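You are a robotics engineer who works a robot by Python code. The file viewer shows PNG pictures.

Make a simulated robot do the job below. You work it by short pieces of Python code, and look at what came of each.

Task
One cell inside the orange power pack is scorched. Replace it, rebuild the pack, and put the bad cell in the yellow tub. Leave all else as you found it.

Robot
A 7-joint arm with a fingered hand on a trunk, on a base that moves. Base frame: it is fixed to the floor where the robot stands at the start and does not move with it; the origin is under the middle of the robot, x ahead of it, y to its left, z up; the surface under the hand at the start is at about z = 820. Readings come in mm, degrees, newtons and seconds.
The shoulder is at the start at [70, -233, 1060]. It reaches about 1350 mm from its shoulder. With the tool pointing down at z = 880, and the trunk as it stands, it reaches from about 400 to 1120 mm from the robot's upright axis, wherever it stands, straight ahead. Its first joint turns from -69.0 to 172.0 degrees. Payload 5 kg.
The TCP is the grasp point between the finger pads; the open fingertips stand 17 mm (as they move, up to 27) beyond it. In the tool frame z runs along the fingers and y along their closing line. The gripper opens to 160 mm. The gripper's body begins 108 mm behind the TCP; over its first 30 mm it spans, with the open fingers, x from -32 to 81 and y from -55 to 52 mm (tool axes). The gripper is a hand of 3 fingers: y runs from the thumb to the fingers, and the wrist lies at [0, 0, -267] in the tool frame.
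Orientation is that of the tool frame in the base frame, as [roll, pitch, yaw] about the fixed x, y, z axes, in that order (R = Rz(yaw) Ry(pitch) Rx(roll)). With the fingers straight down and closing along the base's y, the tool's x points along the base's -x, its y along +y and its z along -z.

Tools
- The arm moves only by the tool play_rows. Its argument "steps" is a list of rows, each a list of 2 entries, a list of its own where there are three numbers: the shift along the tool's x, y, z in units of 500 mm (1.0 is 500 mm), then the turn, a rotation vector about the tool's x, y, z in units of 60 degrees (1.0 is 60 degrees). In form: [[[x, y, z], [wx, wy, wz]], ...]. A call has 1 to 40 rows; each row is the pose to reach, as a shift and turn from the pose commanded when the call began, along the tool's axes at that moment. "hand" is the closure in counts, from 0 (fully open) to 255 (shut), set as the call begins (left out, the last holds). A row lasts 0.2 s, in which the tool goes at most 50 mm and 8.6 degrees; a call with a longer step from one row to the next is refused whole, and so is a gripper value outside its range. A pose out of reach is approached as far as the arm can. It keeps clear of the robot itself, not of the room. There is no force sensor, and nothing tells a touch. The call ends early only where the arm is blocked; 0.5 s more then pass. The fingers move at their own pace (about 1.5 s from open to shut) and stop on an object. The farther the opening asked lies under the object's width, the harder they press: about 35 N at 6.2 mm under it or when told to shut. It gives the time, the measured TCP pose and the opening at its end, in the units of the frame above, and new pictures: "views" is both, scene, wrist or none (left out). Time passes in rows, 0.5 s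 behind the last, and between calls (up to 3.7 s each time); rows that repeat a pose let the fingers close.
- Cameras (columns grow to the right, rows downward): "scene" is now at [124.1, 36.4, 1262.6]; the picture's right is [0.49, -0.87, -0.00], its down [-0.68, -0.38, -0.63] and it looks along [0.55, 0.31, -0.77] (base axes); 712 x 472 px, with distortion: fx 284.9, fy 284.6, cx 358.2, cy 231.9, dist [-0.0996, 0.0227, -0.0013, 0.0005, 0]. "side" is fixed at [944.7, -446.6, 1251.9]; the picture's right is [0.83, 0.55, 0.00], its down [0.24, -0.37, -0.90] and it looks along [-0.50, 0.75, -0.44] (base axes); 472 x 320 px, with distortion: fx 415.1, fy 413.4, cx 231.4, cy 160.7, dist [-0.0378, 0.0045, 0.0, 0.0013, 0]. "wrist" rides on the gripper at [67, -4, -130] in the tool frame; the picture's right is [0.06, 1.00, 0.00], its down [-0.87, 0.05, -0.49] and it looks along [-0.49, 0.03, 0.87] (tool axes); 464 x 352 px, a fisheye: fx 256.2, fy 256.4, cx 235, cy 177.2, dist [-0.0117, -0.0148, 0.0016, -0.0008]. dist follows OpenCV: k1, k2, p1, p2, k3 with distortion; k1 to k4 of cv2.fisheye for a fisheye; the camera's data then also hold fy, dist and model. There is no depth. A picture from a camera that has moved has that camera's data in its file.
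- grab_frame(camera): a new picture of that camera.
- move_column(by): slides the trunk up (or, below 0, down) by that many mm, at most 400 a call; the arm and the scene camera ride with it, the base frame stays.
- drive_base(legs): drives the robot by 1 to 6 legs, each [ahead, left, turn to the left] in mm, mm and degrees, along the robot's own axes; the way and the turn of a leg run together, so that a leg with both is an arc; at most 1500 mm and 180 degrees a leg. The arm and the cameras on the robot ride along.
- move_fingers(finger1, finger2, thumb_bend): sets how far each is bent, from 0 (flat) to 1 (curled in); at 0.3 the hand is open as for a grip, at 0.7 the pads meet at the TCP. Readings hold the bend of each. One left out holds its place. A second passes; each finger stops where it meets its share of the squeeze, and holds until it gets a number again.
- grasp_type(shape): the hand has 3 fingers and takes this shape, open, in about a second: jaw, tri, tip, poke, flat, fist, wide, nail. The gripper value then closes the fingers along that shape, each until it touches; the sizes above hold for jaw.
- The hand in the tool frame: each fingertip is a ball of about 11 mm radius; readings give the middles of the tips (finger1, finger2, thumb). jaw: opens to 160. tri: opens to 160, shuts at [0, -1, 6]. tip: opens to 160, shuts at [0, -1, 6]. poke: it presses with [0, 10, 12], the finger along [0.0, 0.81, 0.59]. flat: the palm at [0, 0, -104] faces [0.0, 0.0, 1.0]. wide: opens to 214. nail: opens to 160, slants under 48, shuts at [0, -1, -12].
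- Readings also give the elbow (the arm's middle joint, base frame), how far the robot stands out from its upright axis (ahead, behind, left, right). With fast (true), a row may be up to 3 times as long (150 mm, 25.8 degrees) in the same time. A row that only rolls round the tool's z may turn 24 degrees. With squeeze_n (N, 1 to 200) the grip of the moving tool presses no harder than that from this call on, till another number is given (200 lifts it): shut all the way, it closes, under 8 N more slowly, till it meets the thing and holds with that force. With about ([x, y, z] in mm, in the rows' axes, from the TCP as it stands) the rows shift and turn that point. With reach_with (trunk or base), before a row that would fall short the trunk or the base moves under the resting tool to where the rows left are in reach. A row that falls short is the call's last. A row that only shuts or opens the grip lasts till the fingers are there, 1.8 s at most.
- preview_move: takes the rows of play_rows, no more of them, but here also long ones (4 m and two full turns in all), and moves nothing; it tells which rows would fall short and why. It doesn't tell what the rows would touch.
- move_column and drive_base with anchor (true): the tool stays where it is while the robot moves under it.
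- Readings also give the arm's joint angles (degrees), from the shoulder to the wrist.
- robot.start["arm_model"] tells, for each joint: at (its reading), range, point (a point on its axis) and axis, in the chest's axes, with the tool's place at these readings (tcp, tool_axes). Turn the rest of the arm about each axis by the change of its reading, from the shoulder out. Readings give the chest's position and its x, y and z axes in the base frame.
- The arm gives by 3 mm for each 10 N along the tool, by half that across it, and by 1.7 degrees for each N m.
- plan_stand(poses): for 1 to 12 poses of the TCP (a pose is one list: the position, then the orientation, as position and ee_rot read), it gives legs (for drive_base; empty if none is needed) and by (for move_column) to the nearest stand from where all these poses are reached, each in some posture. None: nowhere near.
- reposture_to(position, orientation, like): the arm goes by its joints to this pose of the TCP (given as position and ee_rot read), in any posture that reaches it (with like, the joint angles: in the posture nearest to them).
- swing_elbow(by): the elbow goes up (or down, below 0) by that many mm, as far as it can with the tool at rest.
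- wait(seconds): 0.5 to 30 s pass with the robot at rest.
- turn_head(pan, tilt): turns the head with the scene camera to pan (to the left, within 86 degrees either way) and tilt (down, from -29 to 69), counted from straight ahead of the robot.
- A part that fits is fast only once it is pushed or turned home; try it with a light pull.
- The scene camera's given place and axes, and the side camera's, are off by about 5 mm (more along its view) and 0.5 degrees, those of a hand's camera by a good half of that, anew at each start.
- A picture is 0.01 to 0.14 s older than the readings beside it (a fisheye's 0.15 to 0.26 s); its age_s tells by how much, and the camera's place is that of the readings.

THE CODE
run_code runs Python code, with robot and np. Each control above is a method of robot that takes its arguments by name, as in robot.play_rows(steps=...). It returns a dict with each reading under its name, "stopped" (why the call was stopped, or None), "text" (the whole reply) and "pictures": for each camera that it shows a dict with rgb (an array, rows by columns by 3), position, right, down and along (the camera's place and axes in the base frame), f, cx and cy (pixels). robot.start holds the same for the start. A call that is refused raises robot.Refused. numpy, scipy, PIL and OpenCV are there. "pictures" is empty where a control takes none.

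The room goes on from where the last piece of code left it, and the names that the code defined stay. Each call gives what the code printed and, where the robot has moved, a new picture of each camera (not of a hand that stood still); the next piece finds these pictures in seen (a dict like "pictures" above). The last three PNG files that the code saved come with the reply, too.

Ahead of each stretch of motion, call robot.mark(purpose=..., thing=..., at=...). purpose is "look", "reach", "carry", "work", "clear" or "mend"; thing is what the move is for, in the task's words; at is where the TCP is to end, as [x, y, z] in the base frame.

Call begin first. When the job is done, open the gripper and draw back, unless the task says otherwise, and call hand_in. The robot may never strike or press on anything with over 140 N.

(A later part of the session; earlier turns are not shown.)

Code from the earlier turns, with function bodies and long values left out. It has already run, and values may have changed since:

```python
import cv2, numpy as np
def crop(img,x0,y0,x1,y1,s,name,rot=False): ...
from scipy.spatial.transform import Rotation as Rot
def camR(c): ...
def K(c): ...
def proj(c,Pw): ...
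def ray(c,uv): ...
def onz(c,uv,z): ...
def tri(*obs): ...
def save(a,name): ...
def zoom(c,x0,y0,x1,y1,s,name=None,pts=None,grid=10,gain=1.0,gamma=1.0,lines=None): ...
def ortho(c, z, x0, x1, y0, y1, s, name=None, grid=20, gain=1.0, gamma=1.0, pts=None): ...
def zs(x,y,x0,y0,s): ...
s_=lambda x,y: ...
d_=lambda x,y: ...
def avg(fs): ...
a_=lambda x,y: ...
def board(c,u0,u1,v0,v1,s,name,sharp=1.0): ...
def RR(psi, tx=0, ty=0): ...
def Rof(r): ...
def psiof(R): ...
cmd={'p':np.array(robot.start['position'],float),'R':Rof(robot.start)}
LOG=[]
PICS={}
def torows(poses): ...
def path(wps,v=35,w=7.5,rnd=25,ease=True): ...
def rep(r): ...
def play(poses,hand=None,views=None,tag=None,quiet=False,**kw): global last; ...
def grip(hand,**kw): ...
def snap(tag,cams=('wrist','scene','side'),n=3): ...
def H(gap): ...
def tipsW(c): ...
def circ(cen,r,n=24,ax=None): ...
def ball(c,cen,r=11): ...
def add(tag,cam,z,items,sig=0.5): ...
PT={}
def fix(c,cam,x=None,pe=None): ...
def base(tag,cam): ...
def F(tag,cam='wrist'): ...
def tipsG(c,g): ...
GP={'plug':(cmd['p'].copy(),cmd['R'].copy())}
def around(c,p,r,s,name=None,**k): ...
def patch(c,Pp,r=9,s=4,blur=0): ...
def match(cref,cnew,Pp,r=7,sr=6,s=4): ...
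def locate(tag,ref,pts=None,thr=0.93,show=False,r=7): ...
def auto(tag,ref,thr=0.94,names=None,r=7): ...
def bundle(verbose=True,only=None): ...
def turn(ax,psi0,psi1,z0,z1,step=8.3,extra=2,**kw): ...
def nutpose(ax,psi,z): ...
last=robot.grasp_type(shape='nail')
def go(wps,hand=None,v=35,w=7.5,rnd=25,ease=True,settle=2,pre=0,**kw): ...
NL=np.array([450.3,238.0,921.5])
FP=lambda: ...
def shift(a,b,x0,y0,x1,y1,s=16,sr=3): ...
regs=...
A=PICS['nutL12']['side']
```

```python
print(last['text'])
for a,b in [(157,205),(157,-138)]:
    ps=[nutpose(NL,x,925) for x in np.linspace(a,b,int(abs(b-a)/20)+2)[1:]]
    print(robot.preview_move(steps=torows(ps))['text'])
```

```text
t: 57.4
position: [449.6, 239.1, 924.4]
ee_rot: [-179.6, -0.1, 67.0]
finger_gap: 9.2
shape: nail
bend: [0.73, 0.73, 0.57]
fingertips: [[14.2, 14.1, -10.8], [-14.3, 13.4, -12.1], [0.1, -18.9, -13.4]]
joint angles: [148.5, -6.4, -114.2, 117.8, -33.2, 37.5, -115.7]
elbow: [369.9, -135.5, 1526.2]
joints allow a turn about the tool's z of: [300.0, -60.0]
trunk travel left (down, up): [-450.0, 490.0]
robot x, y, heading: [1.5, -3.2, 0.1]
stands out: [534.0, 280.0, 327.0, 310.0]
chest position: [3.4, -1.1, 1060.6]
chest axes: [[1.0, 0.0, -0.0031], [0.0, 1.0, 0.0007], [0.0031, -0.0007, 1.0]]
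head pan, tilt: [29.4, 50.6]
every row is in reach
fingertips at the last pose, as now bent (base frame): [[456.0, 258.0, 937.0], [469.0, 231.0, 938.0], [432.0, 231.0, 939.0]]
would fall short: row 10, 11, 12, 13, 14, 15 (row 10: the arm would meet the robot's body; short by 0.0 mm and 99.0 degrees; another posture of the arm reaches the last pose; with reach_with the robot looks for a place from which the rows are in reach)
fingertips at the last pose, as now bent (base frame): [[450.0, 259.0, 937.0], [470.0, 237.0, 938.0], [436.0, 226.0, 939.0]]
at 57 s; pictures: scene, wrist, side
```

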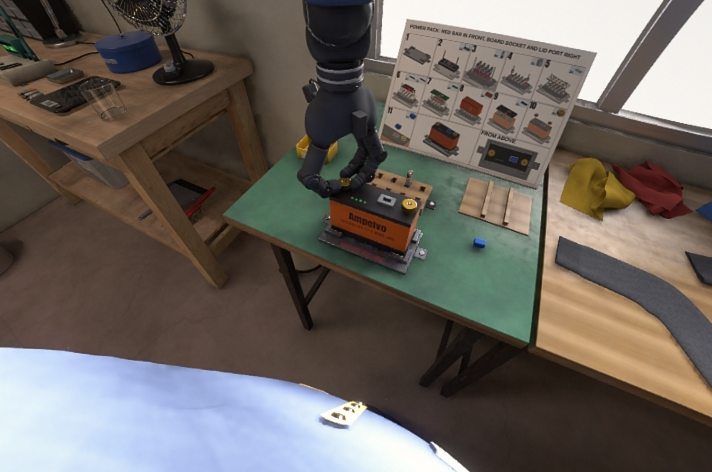

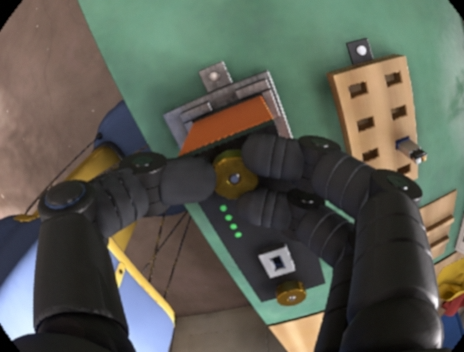

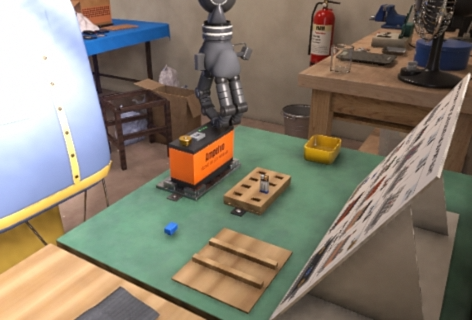

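```python
def roll(psi0,psi1,step=22,extra=2,**kw):
    n=int(np.ceil(abs(psi1-psi0)/step)); a=np.cumsum(np.r_[.45,np.ones(n),.45]); a/=a[-1]
    ps=[(cmd['p'].copy(),RR(psi0+(psi1-psi0)*x)) for x in a]
    return ps+[ps[-1]]*extra
play(roll(157,205),tag='turnL4')
w,s,d=snap('nutL18')
save(np.hstack([zoom(F(t),200,145,270,215,9,gamma=0.6,grid=5) for t in ['nutL17','nutL18']]),'a.png')
for z in [925,932,940]:
    ps=[nutpose(NL,x,z) for x in np.linspace(205,-135,18)[1:]]
    print(z,robot.preview_move(steps=torows(ps))['text'].split('\n')[0])
```

```text
t 59.0 pos [448.5, 238.1, 924.0] psi -155.0 err [-1.8  0.1 -1. ] [-0.27  0.1  -0.  ] gap 9.2 tips [[14.2, 14.1, -10.8], [-15.0, 13.6, -11.4], [0.1, -18.9, -13.4]] J [153.6, -8.8, -118.8, 118.0, -24.8, 38.8, -161.3]  
925 would fall short: row 10, 11, 12, 13, 14, 15, 16, 17 (row 10: the arm would meet the robot's body; short by 0.0 mm and 143.0 degrees; another posture of the arm reaches the last pose; with reach_with the robot looks for a place from which the rows are in reach)
932 would fall short: row 10, 11, 12, 13, 14, 15, 16, 17 (row 10: the arm would meet the robot's body; short by 0.0 mm and 142.0 degrees; another posture of the arm reaches the last pose; with reach_with the robot looks for a place from which the rows are in reach)
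940 would fall short: row 10, 11, 12, 13, 14, 15, 16, 17 (row 10: the arm would meet the robot's body; short by 0.0 mm and 142.0 degrees; another posture of the arm reaches the last pose; with reach_with the robot looks for a place from which the rows are in reach)
at 59 s; pictures: scene, wrist, side, a.png
```

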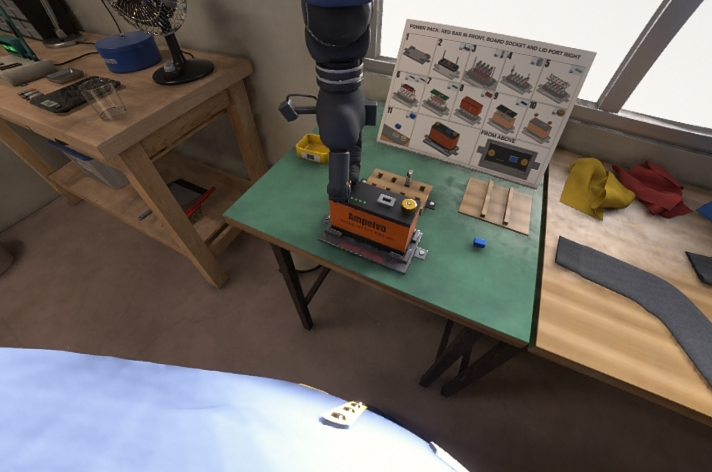

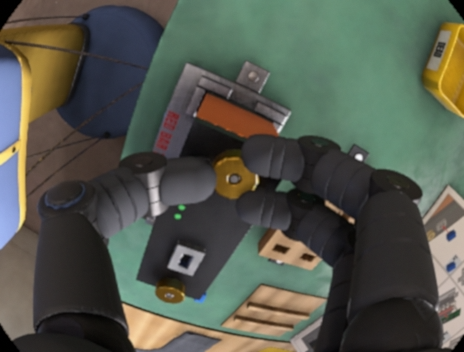

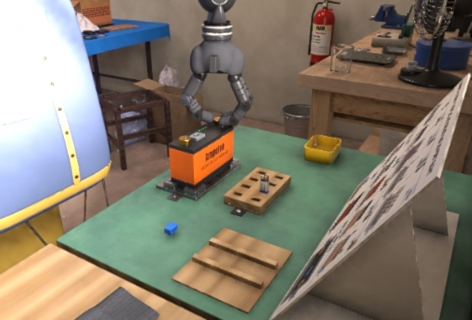

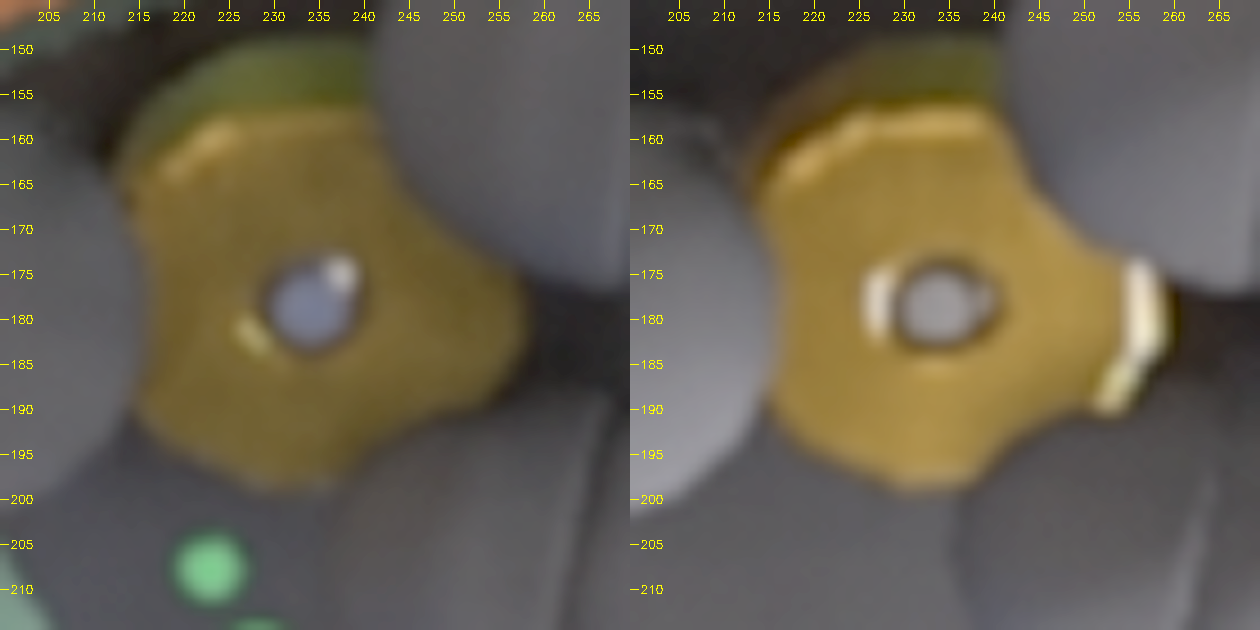

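```python
print(last['text'])
for z,n,e in [(925,41,-115),(925,41,0),(925,12,-30),(925,6,-115),(960,20,-115),(980,20,-115)]:
    ps=[nutpose(NL,x,z) for x in np.linspace(205,e,n)[1:]]
    print(z,n,e,robot.preview_move(steps=torows(ps))['text'].split('\n')[0])
```

```text
t: 59.0
position: [448.5, 238.1, 924.0]
ee_rot: [-179.8, 0.2, 115.0]
finger_gap: 9.2
shape: nail
bend: [0.73, 0.73, 0.57]
fingertips: [[14.2, 14.1, -10.8], [-15.0, 13.6, -11.4], [0.1, -18.9, -13.4]]
joint angles: [153.6, -8.8, -118.8, 118.0, -24.8, 38.8, -161.3]
elbow: [332.2, -114.2, 1546.9]
joints allow a turn about the tool's z of: [340.0, -10.0]
trunk travel left (down, up): [-450.0, 490.0]
robot x, y, heading: [1.5, -3.2, 0.1]
stands out: [533.0, 280.0, 322.0, 313.0]
chest position: [3.3, -1.2, 1060.2]
chest axes: [[1.0, 0.0, -0.003], [0.0, 1.0, 0.0007], [0.003, -0.0007, 1.0]]
head pan, tilt: [29.4, 50.6]
925 41 -115 would fall short: row 23, 24, 25, 26, 27, 28, 29, 30, 31, 32, 33, 34, 35, 36, 37, 38, 39, 40 (row 23: the arm would meet the robot's body; short by 0.0 mm and 159.0 degrees; another posture of the arm reaches the last pose; with reach_with the robot looks for a place from which the rows are in reach)
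925 41 0 would fall short: row 36, 37, 38, 39, 40 (row 36: the arm would meet the robot's body; short by 0.0 mm and 158.0 degrees; another posture of the arm reaches the last pose; with reach_with the robot looks for a place from which the rows are in reach)
925 12 -30 would fall short: row 9, 10, 11 (row 9: the arm would meet the robot's body; short by 0.0 mm and 151.0 degrees; another posture of the arm reaches the last pose; with reach_with the robot looks for a place from which the rows are in reach)
925 6 -115 would fall short: row 3, 4, 5 (row 3: the arm would meet the robot's body; short by 0.0 mm and 151.0 degrees; another posture of the arm reaches the last pose; with reach_with the robot looks for a place from which the rows are in reach)
960 20 -115 would fall short: row 11, 12, 13, 14, 15, 16, 17, 18, 19 (row 11: joint 1, 7 at its end (1 is at the shoulder); short by 0.0 mm and 156.0 degrees; another posture of the arm reaches the last pose; with reach_with the robot looks for a place from which the rows are in reach)
980 20 -115 would fall short: row 11, 12, 13, 14, 15, 16, 17, 18, 19 (row 11: joint 1, 7 at its end (1 is at the shoulder); short by 1.0 mm and 155.0 degrees; another posture of the arm reaches the last pose; with reach_with the robot looks for a place from which the rows are in reach)
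at 59 s; pictures: scene, wrist, side
```

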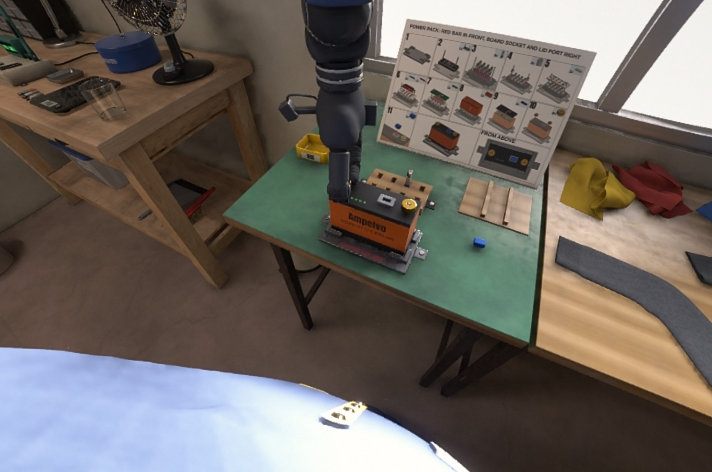

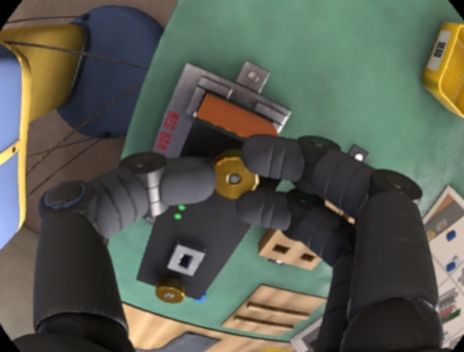

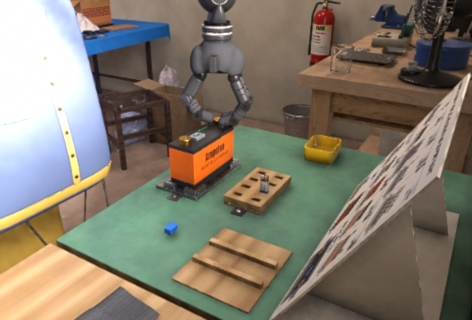

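```python
def torows(poses):
    rows=[]; prev=np.zeros(3)
    for p,R in poses:
        d=cmd['R'].T@(np.array(p,float)-cmd['p'])/500
        w=Rot.from_matrix(cmd['R'].T@R).as_rotvec(degrees=True); n=np.linalg.norm(w)
        if n>1e-6: w=min([w,w*(n-360)/n,w*(n+360)/n],key=lambda x:np.linalg.norm(x-prev))
        prev=w; rows.append([d.round(7).tolist(),(w/60).round(7).tolist()])
    return rows
ps=[nutpose(NL,x,924) for x in np.linspace(205,-130,18)[1:]]
print(robot.preview_move(steps=torows(ps))['text'].split('\n')[0])
p=NL.copy(); p[2]=923.5
play([(p,cmd['R'])]*3,hand=H(38),tag='openL')
w,s,d=snap('nutL19')
play(roll(205,-130),tag='backL')
w,s,d=snap('nutL20')
A=PICS['plug9']['side']
for t in ['nutL12','nutL19','nutL20']:
    B=PICS[t]['side']; print(t,'nutLtop',shift(A,B,211,114,224,121),'nutL',shift(A,B,211,114,224,128),'corner',shift(A,B,226,127,236,136),'led',shift(A,B,197,125,206,132))
a=np.hstack([zoom(F(t),200,145,270,215,6,gamma=0.6,grid=5) for t in ['nutL14','nutL19','nutL20']])
b=np.hstack([zoom(F(t,'side'),203,108,238,138,12,gamma=0.8,grid=5) for t in ['plug9','nutL19','nutL20']])
save(np.vstack([a,b]),'a.png')
```

```text
every row is in reach
t 60.1 pos [448.8, 240.3, 924.3] psi -155.1 err [-1.5  2.3  0.8] [-0.31 -0.04 -0.1 ] gap 45.5 tips [[15.6, 29.7, -12.3], [-15.4, 30.2, -11.7], [0.3, -34.4, -14.2]] J [153.6, -8.9, -118.8, 117.9, -24.9, 38.7, -161.1]  
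t 64.7 pos [450.6, 239.1, 925.7] psi -130.1 err [0.3 1.1 2.2] [-0.   0.  -0.1] gap 38.8 tips [[15.6, 29.7, -12.3], [-15.4, 30.2, -11.7], [-0.8, -30.1, -12.3]] J [124.3, -1.8, -91.6, 115.5, -71.4, 29.3, 161.8]  
nutL12 nutLtop (0.0, -0.44) nutL (0.19, -0.38) corner (0.06, -0.06) led (0.06, -0.06)
nutL19 nutLtop (0.31, -0.62) nutL (0.31, -0.69) corner (-0.06, 0.12) led (0.06, 0.12)
nutL20 nutLtop (0.38, -0.62) nutL (0.38, -0.69) corner (0.0, 0.0) led (-0.12, -0.06)
at 65 s; pictures: scene, wrist, side, a.png
```

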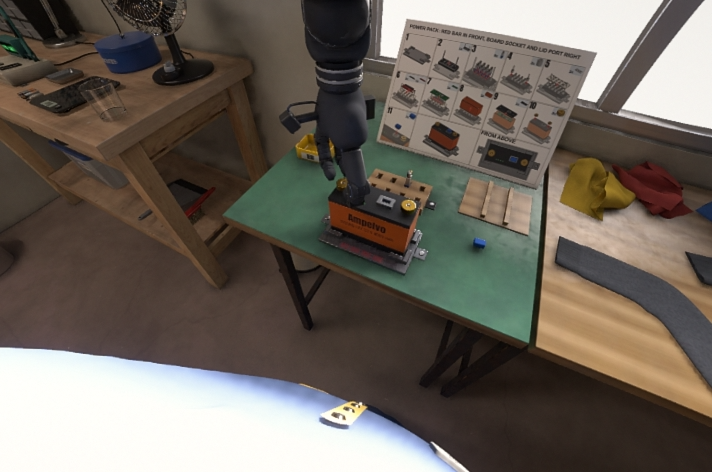

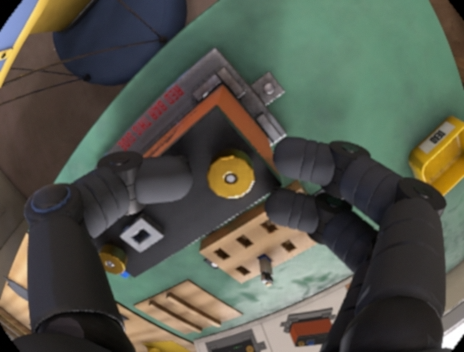

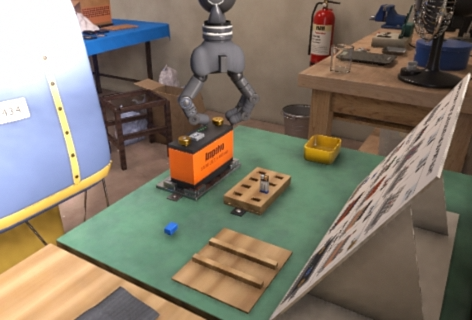

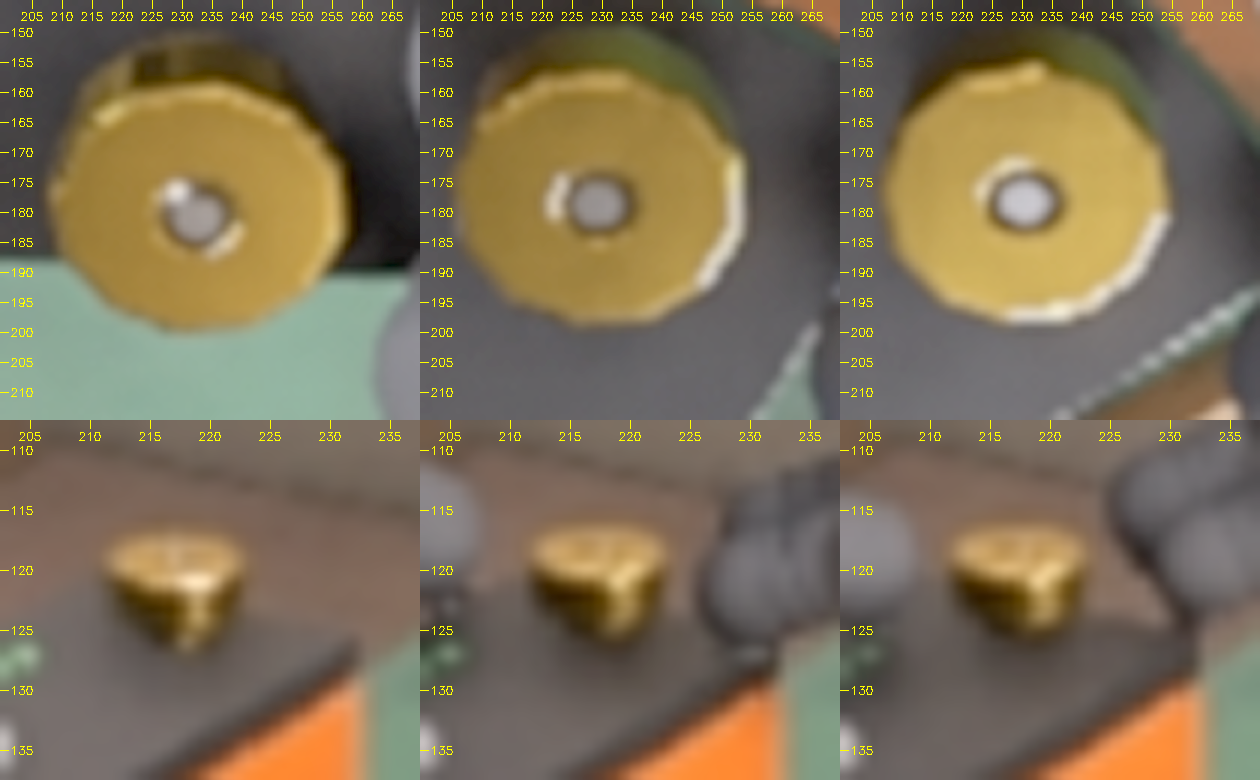

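```python
NL=np.array([449.7,237.6,922.5]); totL=472
def close_at(p,R,n=4,sq=22,**kw): return play([(np.array(p,float),R)]*n,hand=255,squeeze_n=sq,**kw)
def stroke(p,psi0,psi1,dz,step=20,extra=2,**kw):
    sg=np.sign(psi1-psi0); p1=np.array(p,float)+[0,0,dz]
    n=int(np.ceil(abs(psi1-psi0-sg*8)/step)); a=np.cumsum(np.r_[.7,np.ones(n-1),.45]); a/=a[-1]
    ps=[(p1,RR(psi0+sg*8))]+[(p1,RR(psi0+sg*8+(psi1-psi0-sg*8)*x)) for x in a]
    return play(ps+[ps[-1]]*extra,**kw)
close_at(NL,RR(-130),tag='gripL3')
w,s,d=snap('nutL21')
stroke(NL,-130,205,3.0,tag='turnL5'); totL+=335
w,s,d=snap('nutL22')
a=np.hstack([zoom(F(t),200,145,270,215,6,gamma=0.6,grid=5) for t in ['nutL18','nutL21','nutL22']])
b=np.hstack([zoom(F(t,'side'),203,108,238,138,12,gamma=0.8,grid=5) for t in ['nutL18','nutL21','nutL22']])
save(np.vstack([a,b]),'a.png')
x,c=locate('nutL22','nutL19',pts=FP())
```

```text
t 66.0 pos [448.9, 239.1, 922.4] psi -130.1 err [-0.8  1.5 -0.1] [-0.   0.  -0.1] gap 15.1 tips [[14.9, 14.4, -12.3], [-14.5, 14.1, -10.8], [-0.6, -24.2, -12.9]] J [124.2, -1.9, -91.6, 115.6, -71.4, 29.1, 162.0]  
t 70.3 pos [449.5, 239.4, 925.0] psi -155.1 err [-0.2  1.8 -0.5] [-0.08  0.18 -0.1 ] gap 9.9 tips [[15.0, 14.3, -10.9], [-14.7, 12.6, -10.4], [0.0, -19.8, -13.8]] J [152.9, -8.3, -118.2, 118.0, -25.7, 38.7, -161.3]  
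TCP off cmd [-2.1   0.91  2.56] rot [0.5  0.75 0.06] n 12 inl 11
at 70 s; pictures: scene, wrist, side, a.png
```

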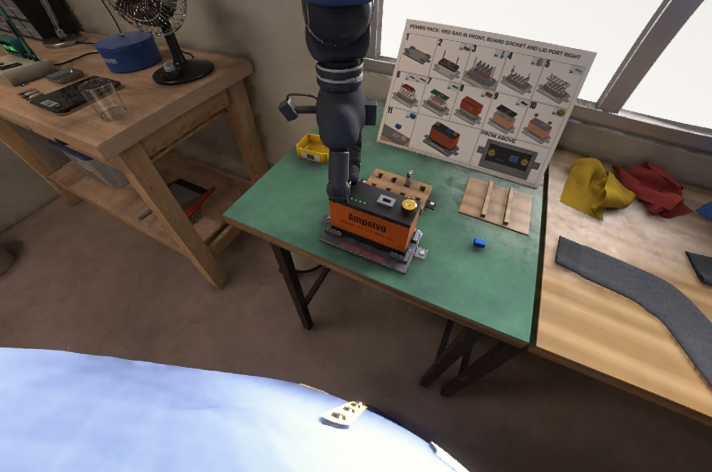

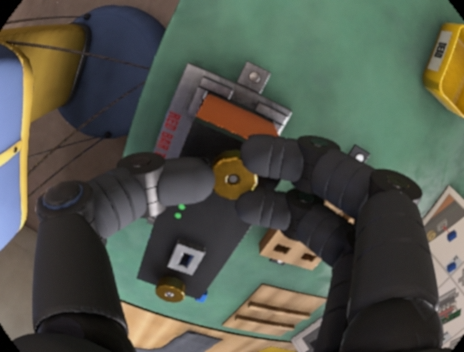

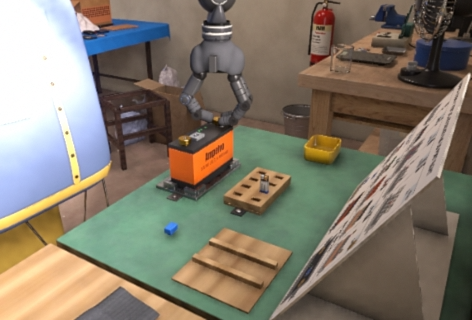

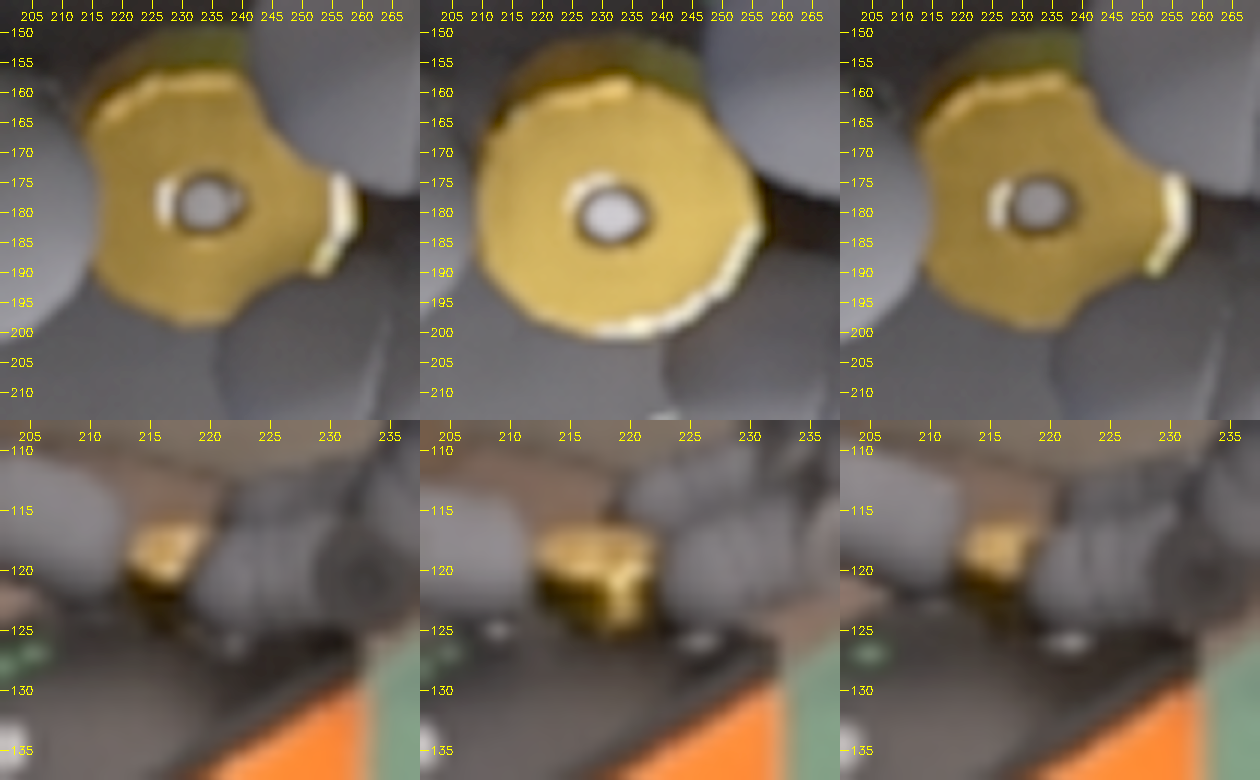

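```python
for t in ['nutL18','nutL19','nutL22']:
    print(t,PICS[t]['wrist']['cp'],PICS[t]['wrist']['position'])
x,c=locate('nutL22','nutL18',show=True)
x,c=locate('nutL19','nutL18',show=True)
A=PICS['nutL18']; B=PICS['nutL22']
print('wrist nut',shift(A['wrist'],B['wrist'],218,150,238,168),'stud',shift(A['wrist'],B['wrist'],228,172,240,185,sr=3),'led',shift(A['wrist'],B['wrist'],170,203,188,222),'collar',shift(A['wrist'],B['wrist'],166,240,208,280),'jig',shift(A['wrist'],B['wrist'],235,58,272,92))
print('side hand',shift(A['side'],B['side'],185,60,250,100),'scene hand',shift(A['scene'],B['scene'],280,90,370,140))
save(np.hstack([zoom(F(t),200,140,275,215,9,gamma=0.7,grid=5) for t in ['nutL18','nutL22']]),'a.png')
```

```text
nutL18 [450.3 238.  925. ] [ 417.9  296.3 1052.7]
nutL19 [450.3 238.  923.5] [ 418.8  298.  1052.4]
nutL22 [449.7 237.6 925.5] [ 418.3  297.  1055.1]
TCP off cmd [0.69 1.52 1.03] rot [-0.19  0.43 -0.27] n 34 inl 24 {'boltR': 1.0, 'hB1': 0.2, 'hB3': 0.7, 'hB4': 0.2, 'hF1': 0.3, 'hF2': 0.8, 'hF3': 1.1, 'hF4': 0.7, 'led1': 0.2, 'led2': 0.1, 'led3': 1.6, 'led4': 1.5, 'lidBL': 2.1, 'lidBR': 0.3, 'lidFR': 0.6, 'nutL': 0.2, 'nutR': 0.5, 'plug': 0.2, 'rackBL': 0.3, 'rackBR': 0.4, 'rboltL': 0.9, 'rboltR': 0.3, 'restBL': 1.2, 'restFL': 0.1, 'restFR': 0.3, 'rackFL': 0.5, 'rackFR': 0.5, 'rackFRb': 0.3, 'railLBl': 0.1, 'railLBr': 0.3, 'railLFl': 0.2, 'railLFr': 0.2, 'railRFl': 0.1, 'railRFr': 0.3}
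TCP off cmd [1.93 0.09 0.8 ] rot [-0.58  0.17 -0.03] n 15 inl 13 {'boltR': 1.8, 'hB1': 0.1, 'hF1': 0.3, 'lidBR': 0.1, 'lidFR': 0.1, 'nutR': 0.3, 'plug': 0.2, 'rackBR': 0.2, 'rboltR': 0.4, 'restFL': 0.1, 'rackFR': 0.3, 'rackFRb': 0.7, 'railLBr': 0.4, 'railLFl': 0.2, 'railLFr': 0.1}
wrist nut (-0.69, 0.38) stud (-1.0, 0.06) led (0.12, -0.56) collar (0.06, -0.88) jig (1.06, 0.56)
side hand (-0.25, -0.31) scene hand (-0.06, -0.44)
at 70 s; pictures: a.png
```

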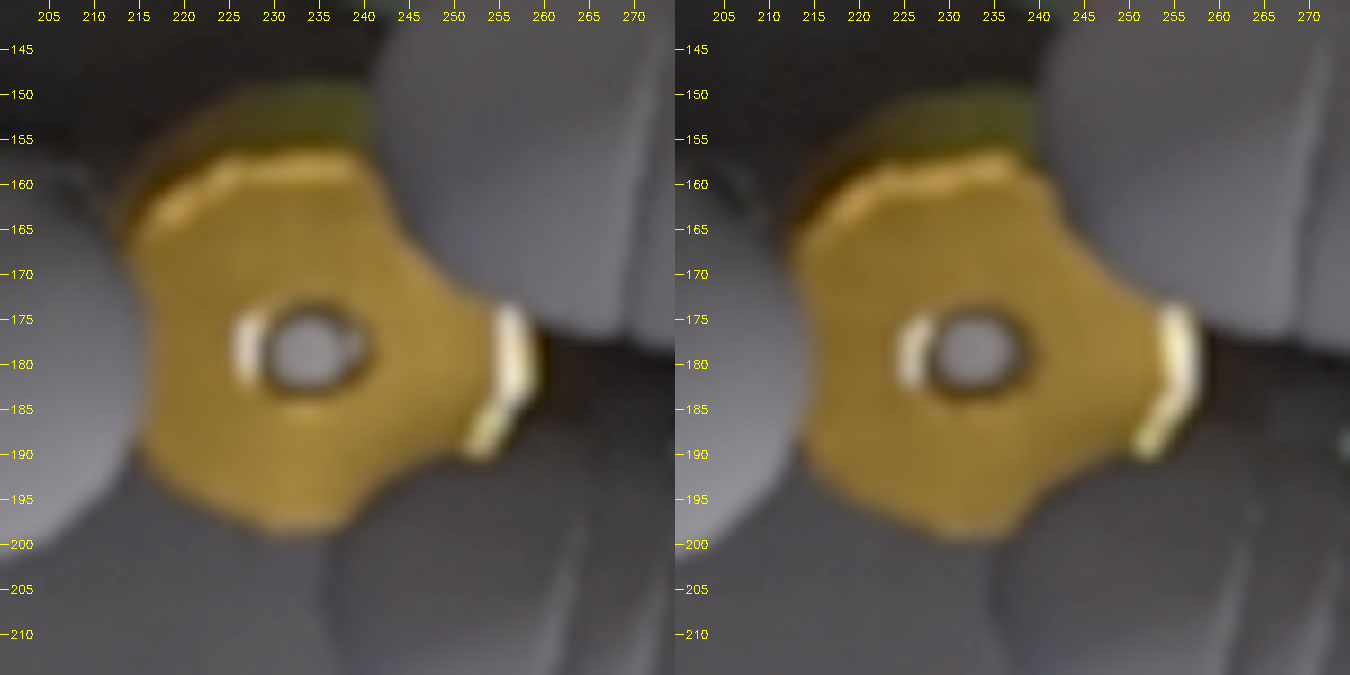

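```python
def back(p,psi0,psi1,gap=38,step=23,**kw):
    p=np.array(p,float); sg=np.sign(psi1-psi0)
    n=int(np.ceil(abs(psi1-psi0-sg*6)/step))+1; a=np.cumsum(np.r_[.7,np.ones(n-2),.6,.15]); a/=a[-1]
    ps=[((cmd['p']+p)/2,RR(psi0)),(p,RR(psi0)),(p,RR(psi0+sg*6))]+[(p,RR(psi0+sg*6+(psi1-psi0-sg*6)*x)) for x in a]
    return play(ps,hand=H(gap),**kw)
def stroke(p,psi0,psi1,dz,step=21,extra=2,pre=5,sq=22,**kw):
    p=np.array(p,float); sg=np.sign(psi1-psi0); p1=p+[0,0,dz]
    n=int(np.ceil(abs(psi1-psi0-sg*8)/step))+1; a=np.cumsum(np.r_[.7,np.ones(n-2),.45]); a/=a[-1]
    ps=[(p,RR(psi0))]*pre+[(p1,RR(psi0+sg*8))]+[(p1,RR(psi0+sg*8+(psi1-psi0-sg*8)*x)) for x in a]
    return play(ps+[ps[-1]]*extra,hand=255,squeeze_n=sq,**kw)
def rise(t,box=(211,114,224,128)):
    A=PICS['plug9']['side']; B=PICS[t]['side']
    A2=dict(A); r=shift(A,B,*box,sr=8); l=shift(A,B,197,125,206,132)
    print(t,'nut px',r,'led',l,'rise mm %.1f'%(-(r[1])/0.455))
NL[2]=923
back(NL,205,-130,tag='backL2')
w,s,d=snap('nutL23'); rise('nutL23')
stroke(NL,-130,205,3.5,tag='turnL6'); totL+=335
w,s,d=snap('nutL24')
a=np.hstack([zoom(F(t),200,145,270,215,6,gamma=0.6,grid=5) for t in ['nutL22','nutL23','nutL24']])
b=np.hstack([zoom(F(t,'side'),203,103,238,133,12,gamma=0.8,grid=5) for t in ['nutL22','nutL23','nutL24']])
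save(np.vstack([a,b]),'a.png')
```

```text
t 74.8 pos [448.8, 238.1, 924.1] psi -130.2 err [-0.9  0.5  1.1] [ 0.06  0.08 -0.2 ] gap 39.2 tips [[14.7, 30.2, -12.5], [-15.1, 29.9, -12.4], [0.2, -31.0, -13.4]] J [124.5, -1.8, -91.7, 115.8, -71.1, 29.3, 162.3]  
nutL23 nut px (0.44, -1.0) led (0.0, -0.06) rise mm 2.2
t 81.1 pos [449.7, 239.3, 926.0] psi -155.0 err [ 0.   1.7 -0.5] [-0.09 -0.04  0.  ] gap 10.1 tips [[14.8, 13.5, -11.9], [-15.7, 14.1, -11.5], [-0.6, -20.0, -13.0]] J [153.0, -8.3, -118.1, 118.0, -25.8, 38.6, -161.6]
at 81 s; pictures: scene, wrist, side, a.png
```

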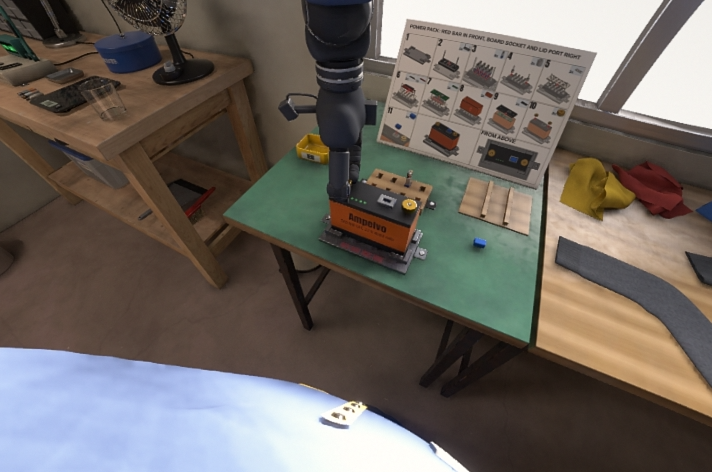

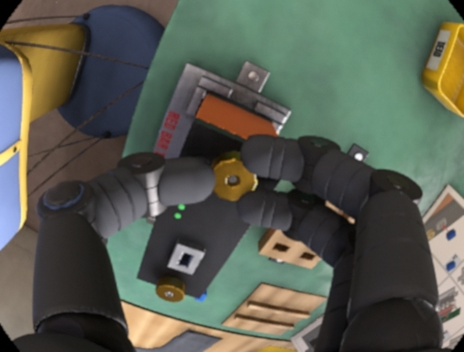

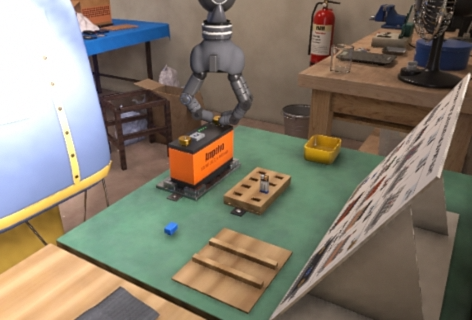

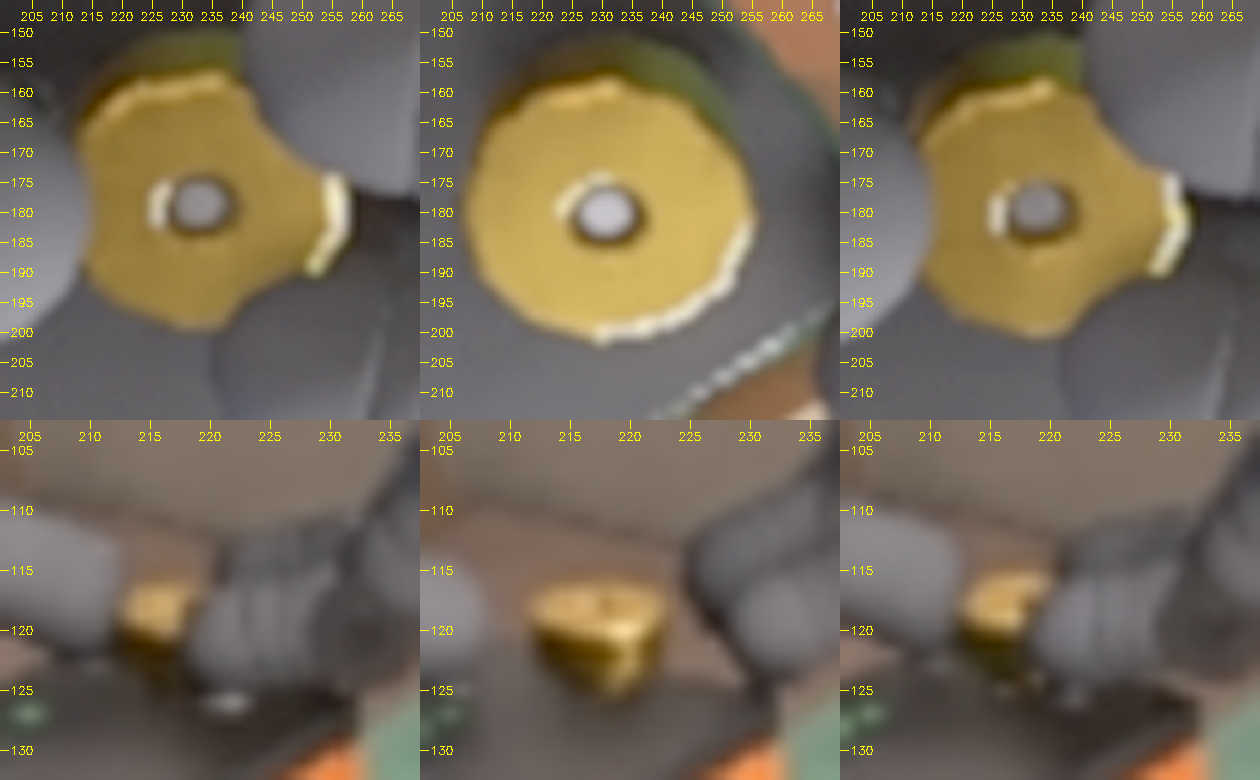

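```python
def sag(t,ref='nutL22'):
    A=PICS[ref]; B=PICS[t]
    dz=-shift(A['side'],B['side'],190,55,245,95,sr=8)[1]/0.485
    dc=B['wrist']['cp'][2]-A['wrist']['cp'][2]
    return round(dz-dc,2)
print('sag24',sag('nutL24'))
k=25
for it in range(2):
    NL[2]+=0.9
    back(NL,205,-130,tag='backL',quiet=True)
    w,s,d=snap('nutL%d'%k); rise('nutL%d'%k); k+=1
    stroke(NL,-130,205,3.5,tag='turnL'); totL+=335
    w,s,d=snap('nutL%d'%k); sg=sag('nutL%d'%k); print(totL,'sag',sg); k+=1
    if sg>0.9: break
ts=['nutL%d'%i for i in range(k-3,k)]
a=np.hstack([zoom(F(t),200,145,270,215,6,gamma=0.6,grid=5) for t in ts])
b=np.hstack([zoom(F(t,'side'),203,103,238,133,12,gamma=0.8,grid=5) for t in ts])
save(np.vstack([a,b]),'a.png')
```

```text
sag24 -0.09
nutL25 nut px (0.19, -1.44) led (0.31, -0.19) rise mm 3.2
t 91.9 pos [448.6, 239.4, 930.0] psi -155.0 err [-1.1  1.8  2.6] [-0.04  0.09  0.  ] gap 10.4 tips [[15.3, 13.6, -11.8], [-15.5, 14.4, -12.0], [0.3, -19.8, -14.2]] J [153.1, -8.2, -117.9, 117.9, -26.2, 38.9, -161.7]  
1477 sag 1.32
at 92 s; pictures: scene, wrist, side, a.png
```

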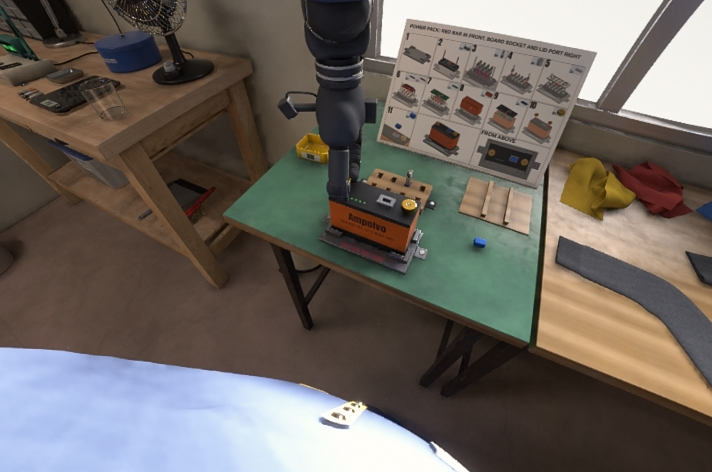

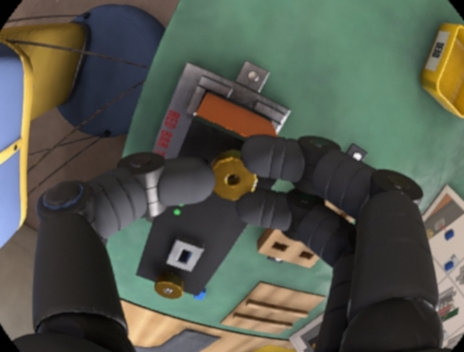

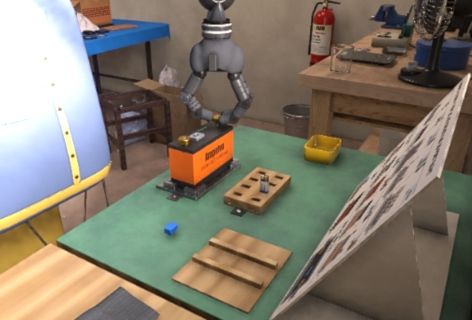

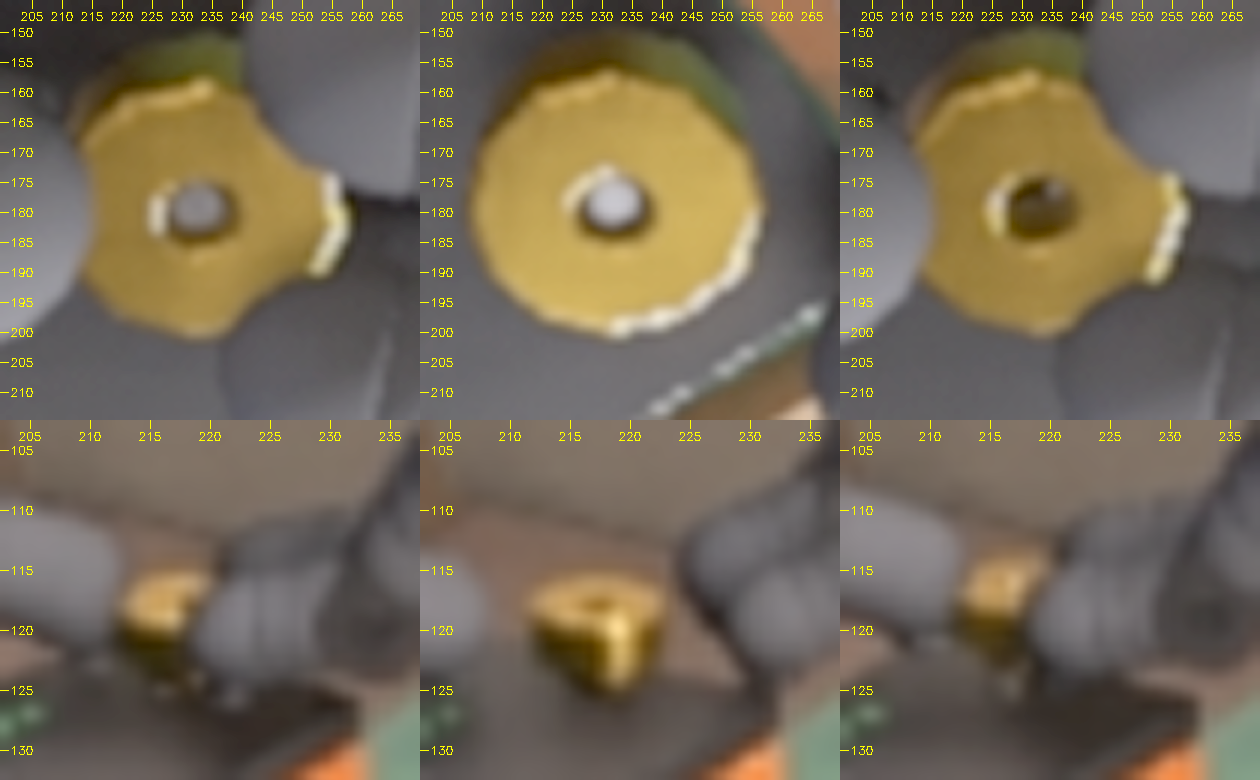

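```python
GP['nutL']=(NL.copy(),RR(205))
PNL=np.array([505,335,821.3])
wps=[(np.r_[NL[:2],945],None,7),(np.r_[NL[:2],965],None,20),((495,320,955),None),((505,335,900),None),(PNL+[0,0,12],None,20),(PNL,None,4)]
print(robot.preview_move(steps=torows(path(wps,rnd=20)))['text'])
```

```text
every row is in reach
fingertips at the last pose, as now bent (base frame): [[511.0, 355.0, 834.0], [524.0, 328.0, 834.0], [487.0, 327.0, 836.0]]
at 92 s; pictures: scene, wrist, side
```

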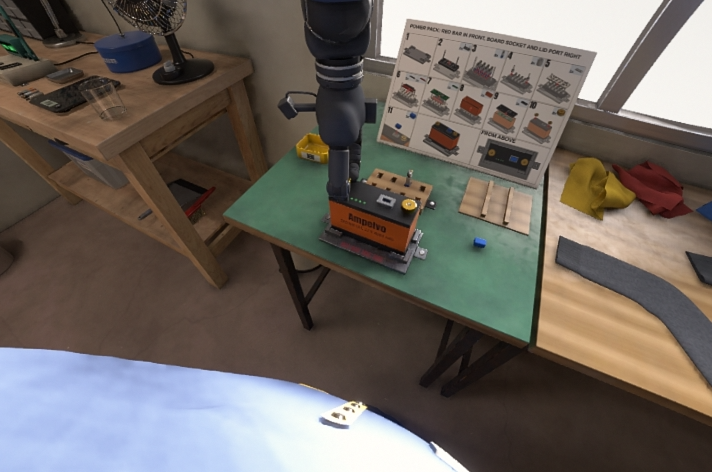

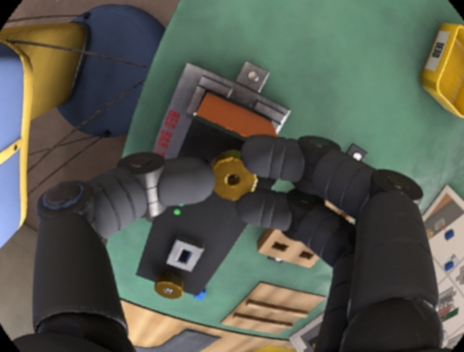

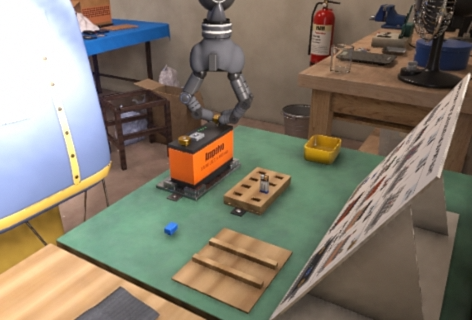

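```python
robot.mark(purpose="carry",thing="left thumb nut of the power pack",at=PNL.tolist())
go([(np.r_[NL[:2],942],None,5)],settle=1,tag='liftL')
w,s,d=snap('nutL27')
sg=sag('nutL27') if False else None
ok=abs(last['position'][2]-cmd['p'][2]-1.2)<2 and last['finger_gap']>8
print(ok)
save(np.hstack([zoom(F('nutL27'),190,120,280,210,7,gamma=0.6,grid=5),zoom(F('nutL27','side'),195,95,240,140,14,gamma=0.8,grid=5)]),'a.png')
if ok:
    go([(np.r_[NL[:2],962],None,20),((495,320,955),None),((505,335,900),None),(PNL+[0,0,12],None,22),(PNL,None,4)],rnd=20,tag='setL')
    w,s,d=snap('nutL28')
    save(np.hstack([zoom(F('nutL28'),190,120,280,210,7,gamma=0.6,grid=5),around(F('nutL28','side'),PNL,22,14,gamma=0.8,grid=5)[:630].repeat(1,0)[:616].copy() if False else cv2.resize(around(F('nutL28','side'),PNL,22,14,gamma=0.8,grid=5),(630,630))]),'b.png')
```

```text
t 93.2 pos [449.2, 239.1, 945.1] psi -155.1 err [-0.5  1.5  3.1] [-0.08  0.18 -0.1 ] gap 10.4 tips [[15.3, 13.6, -11.8], [-15.5, 14.4, -12.0], [0.3, -19.8, -14.2]] J [153.9, -7.4, -117.4, 117.4, -26.6, 40.5, -161.9]  
True
t 97.4 pos [504.3, 334.8, 822.2] psi -155.1 err [-0.7 -0.2  0.9] [-0.08  0.18 -0.1 ] gap 10.5 tips [[15.3, 13.6, -11.8], [-15.5, 14.4, -12.0], [0.3, -19.8, -14.2]] J [134.3, -16.7, -114.9, 103.9, -42.1, 32.2, -169.8]
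at 97 s; pictures: scene, wrist, side, a.png, b.png
```

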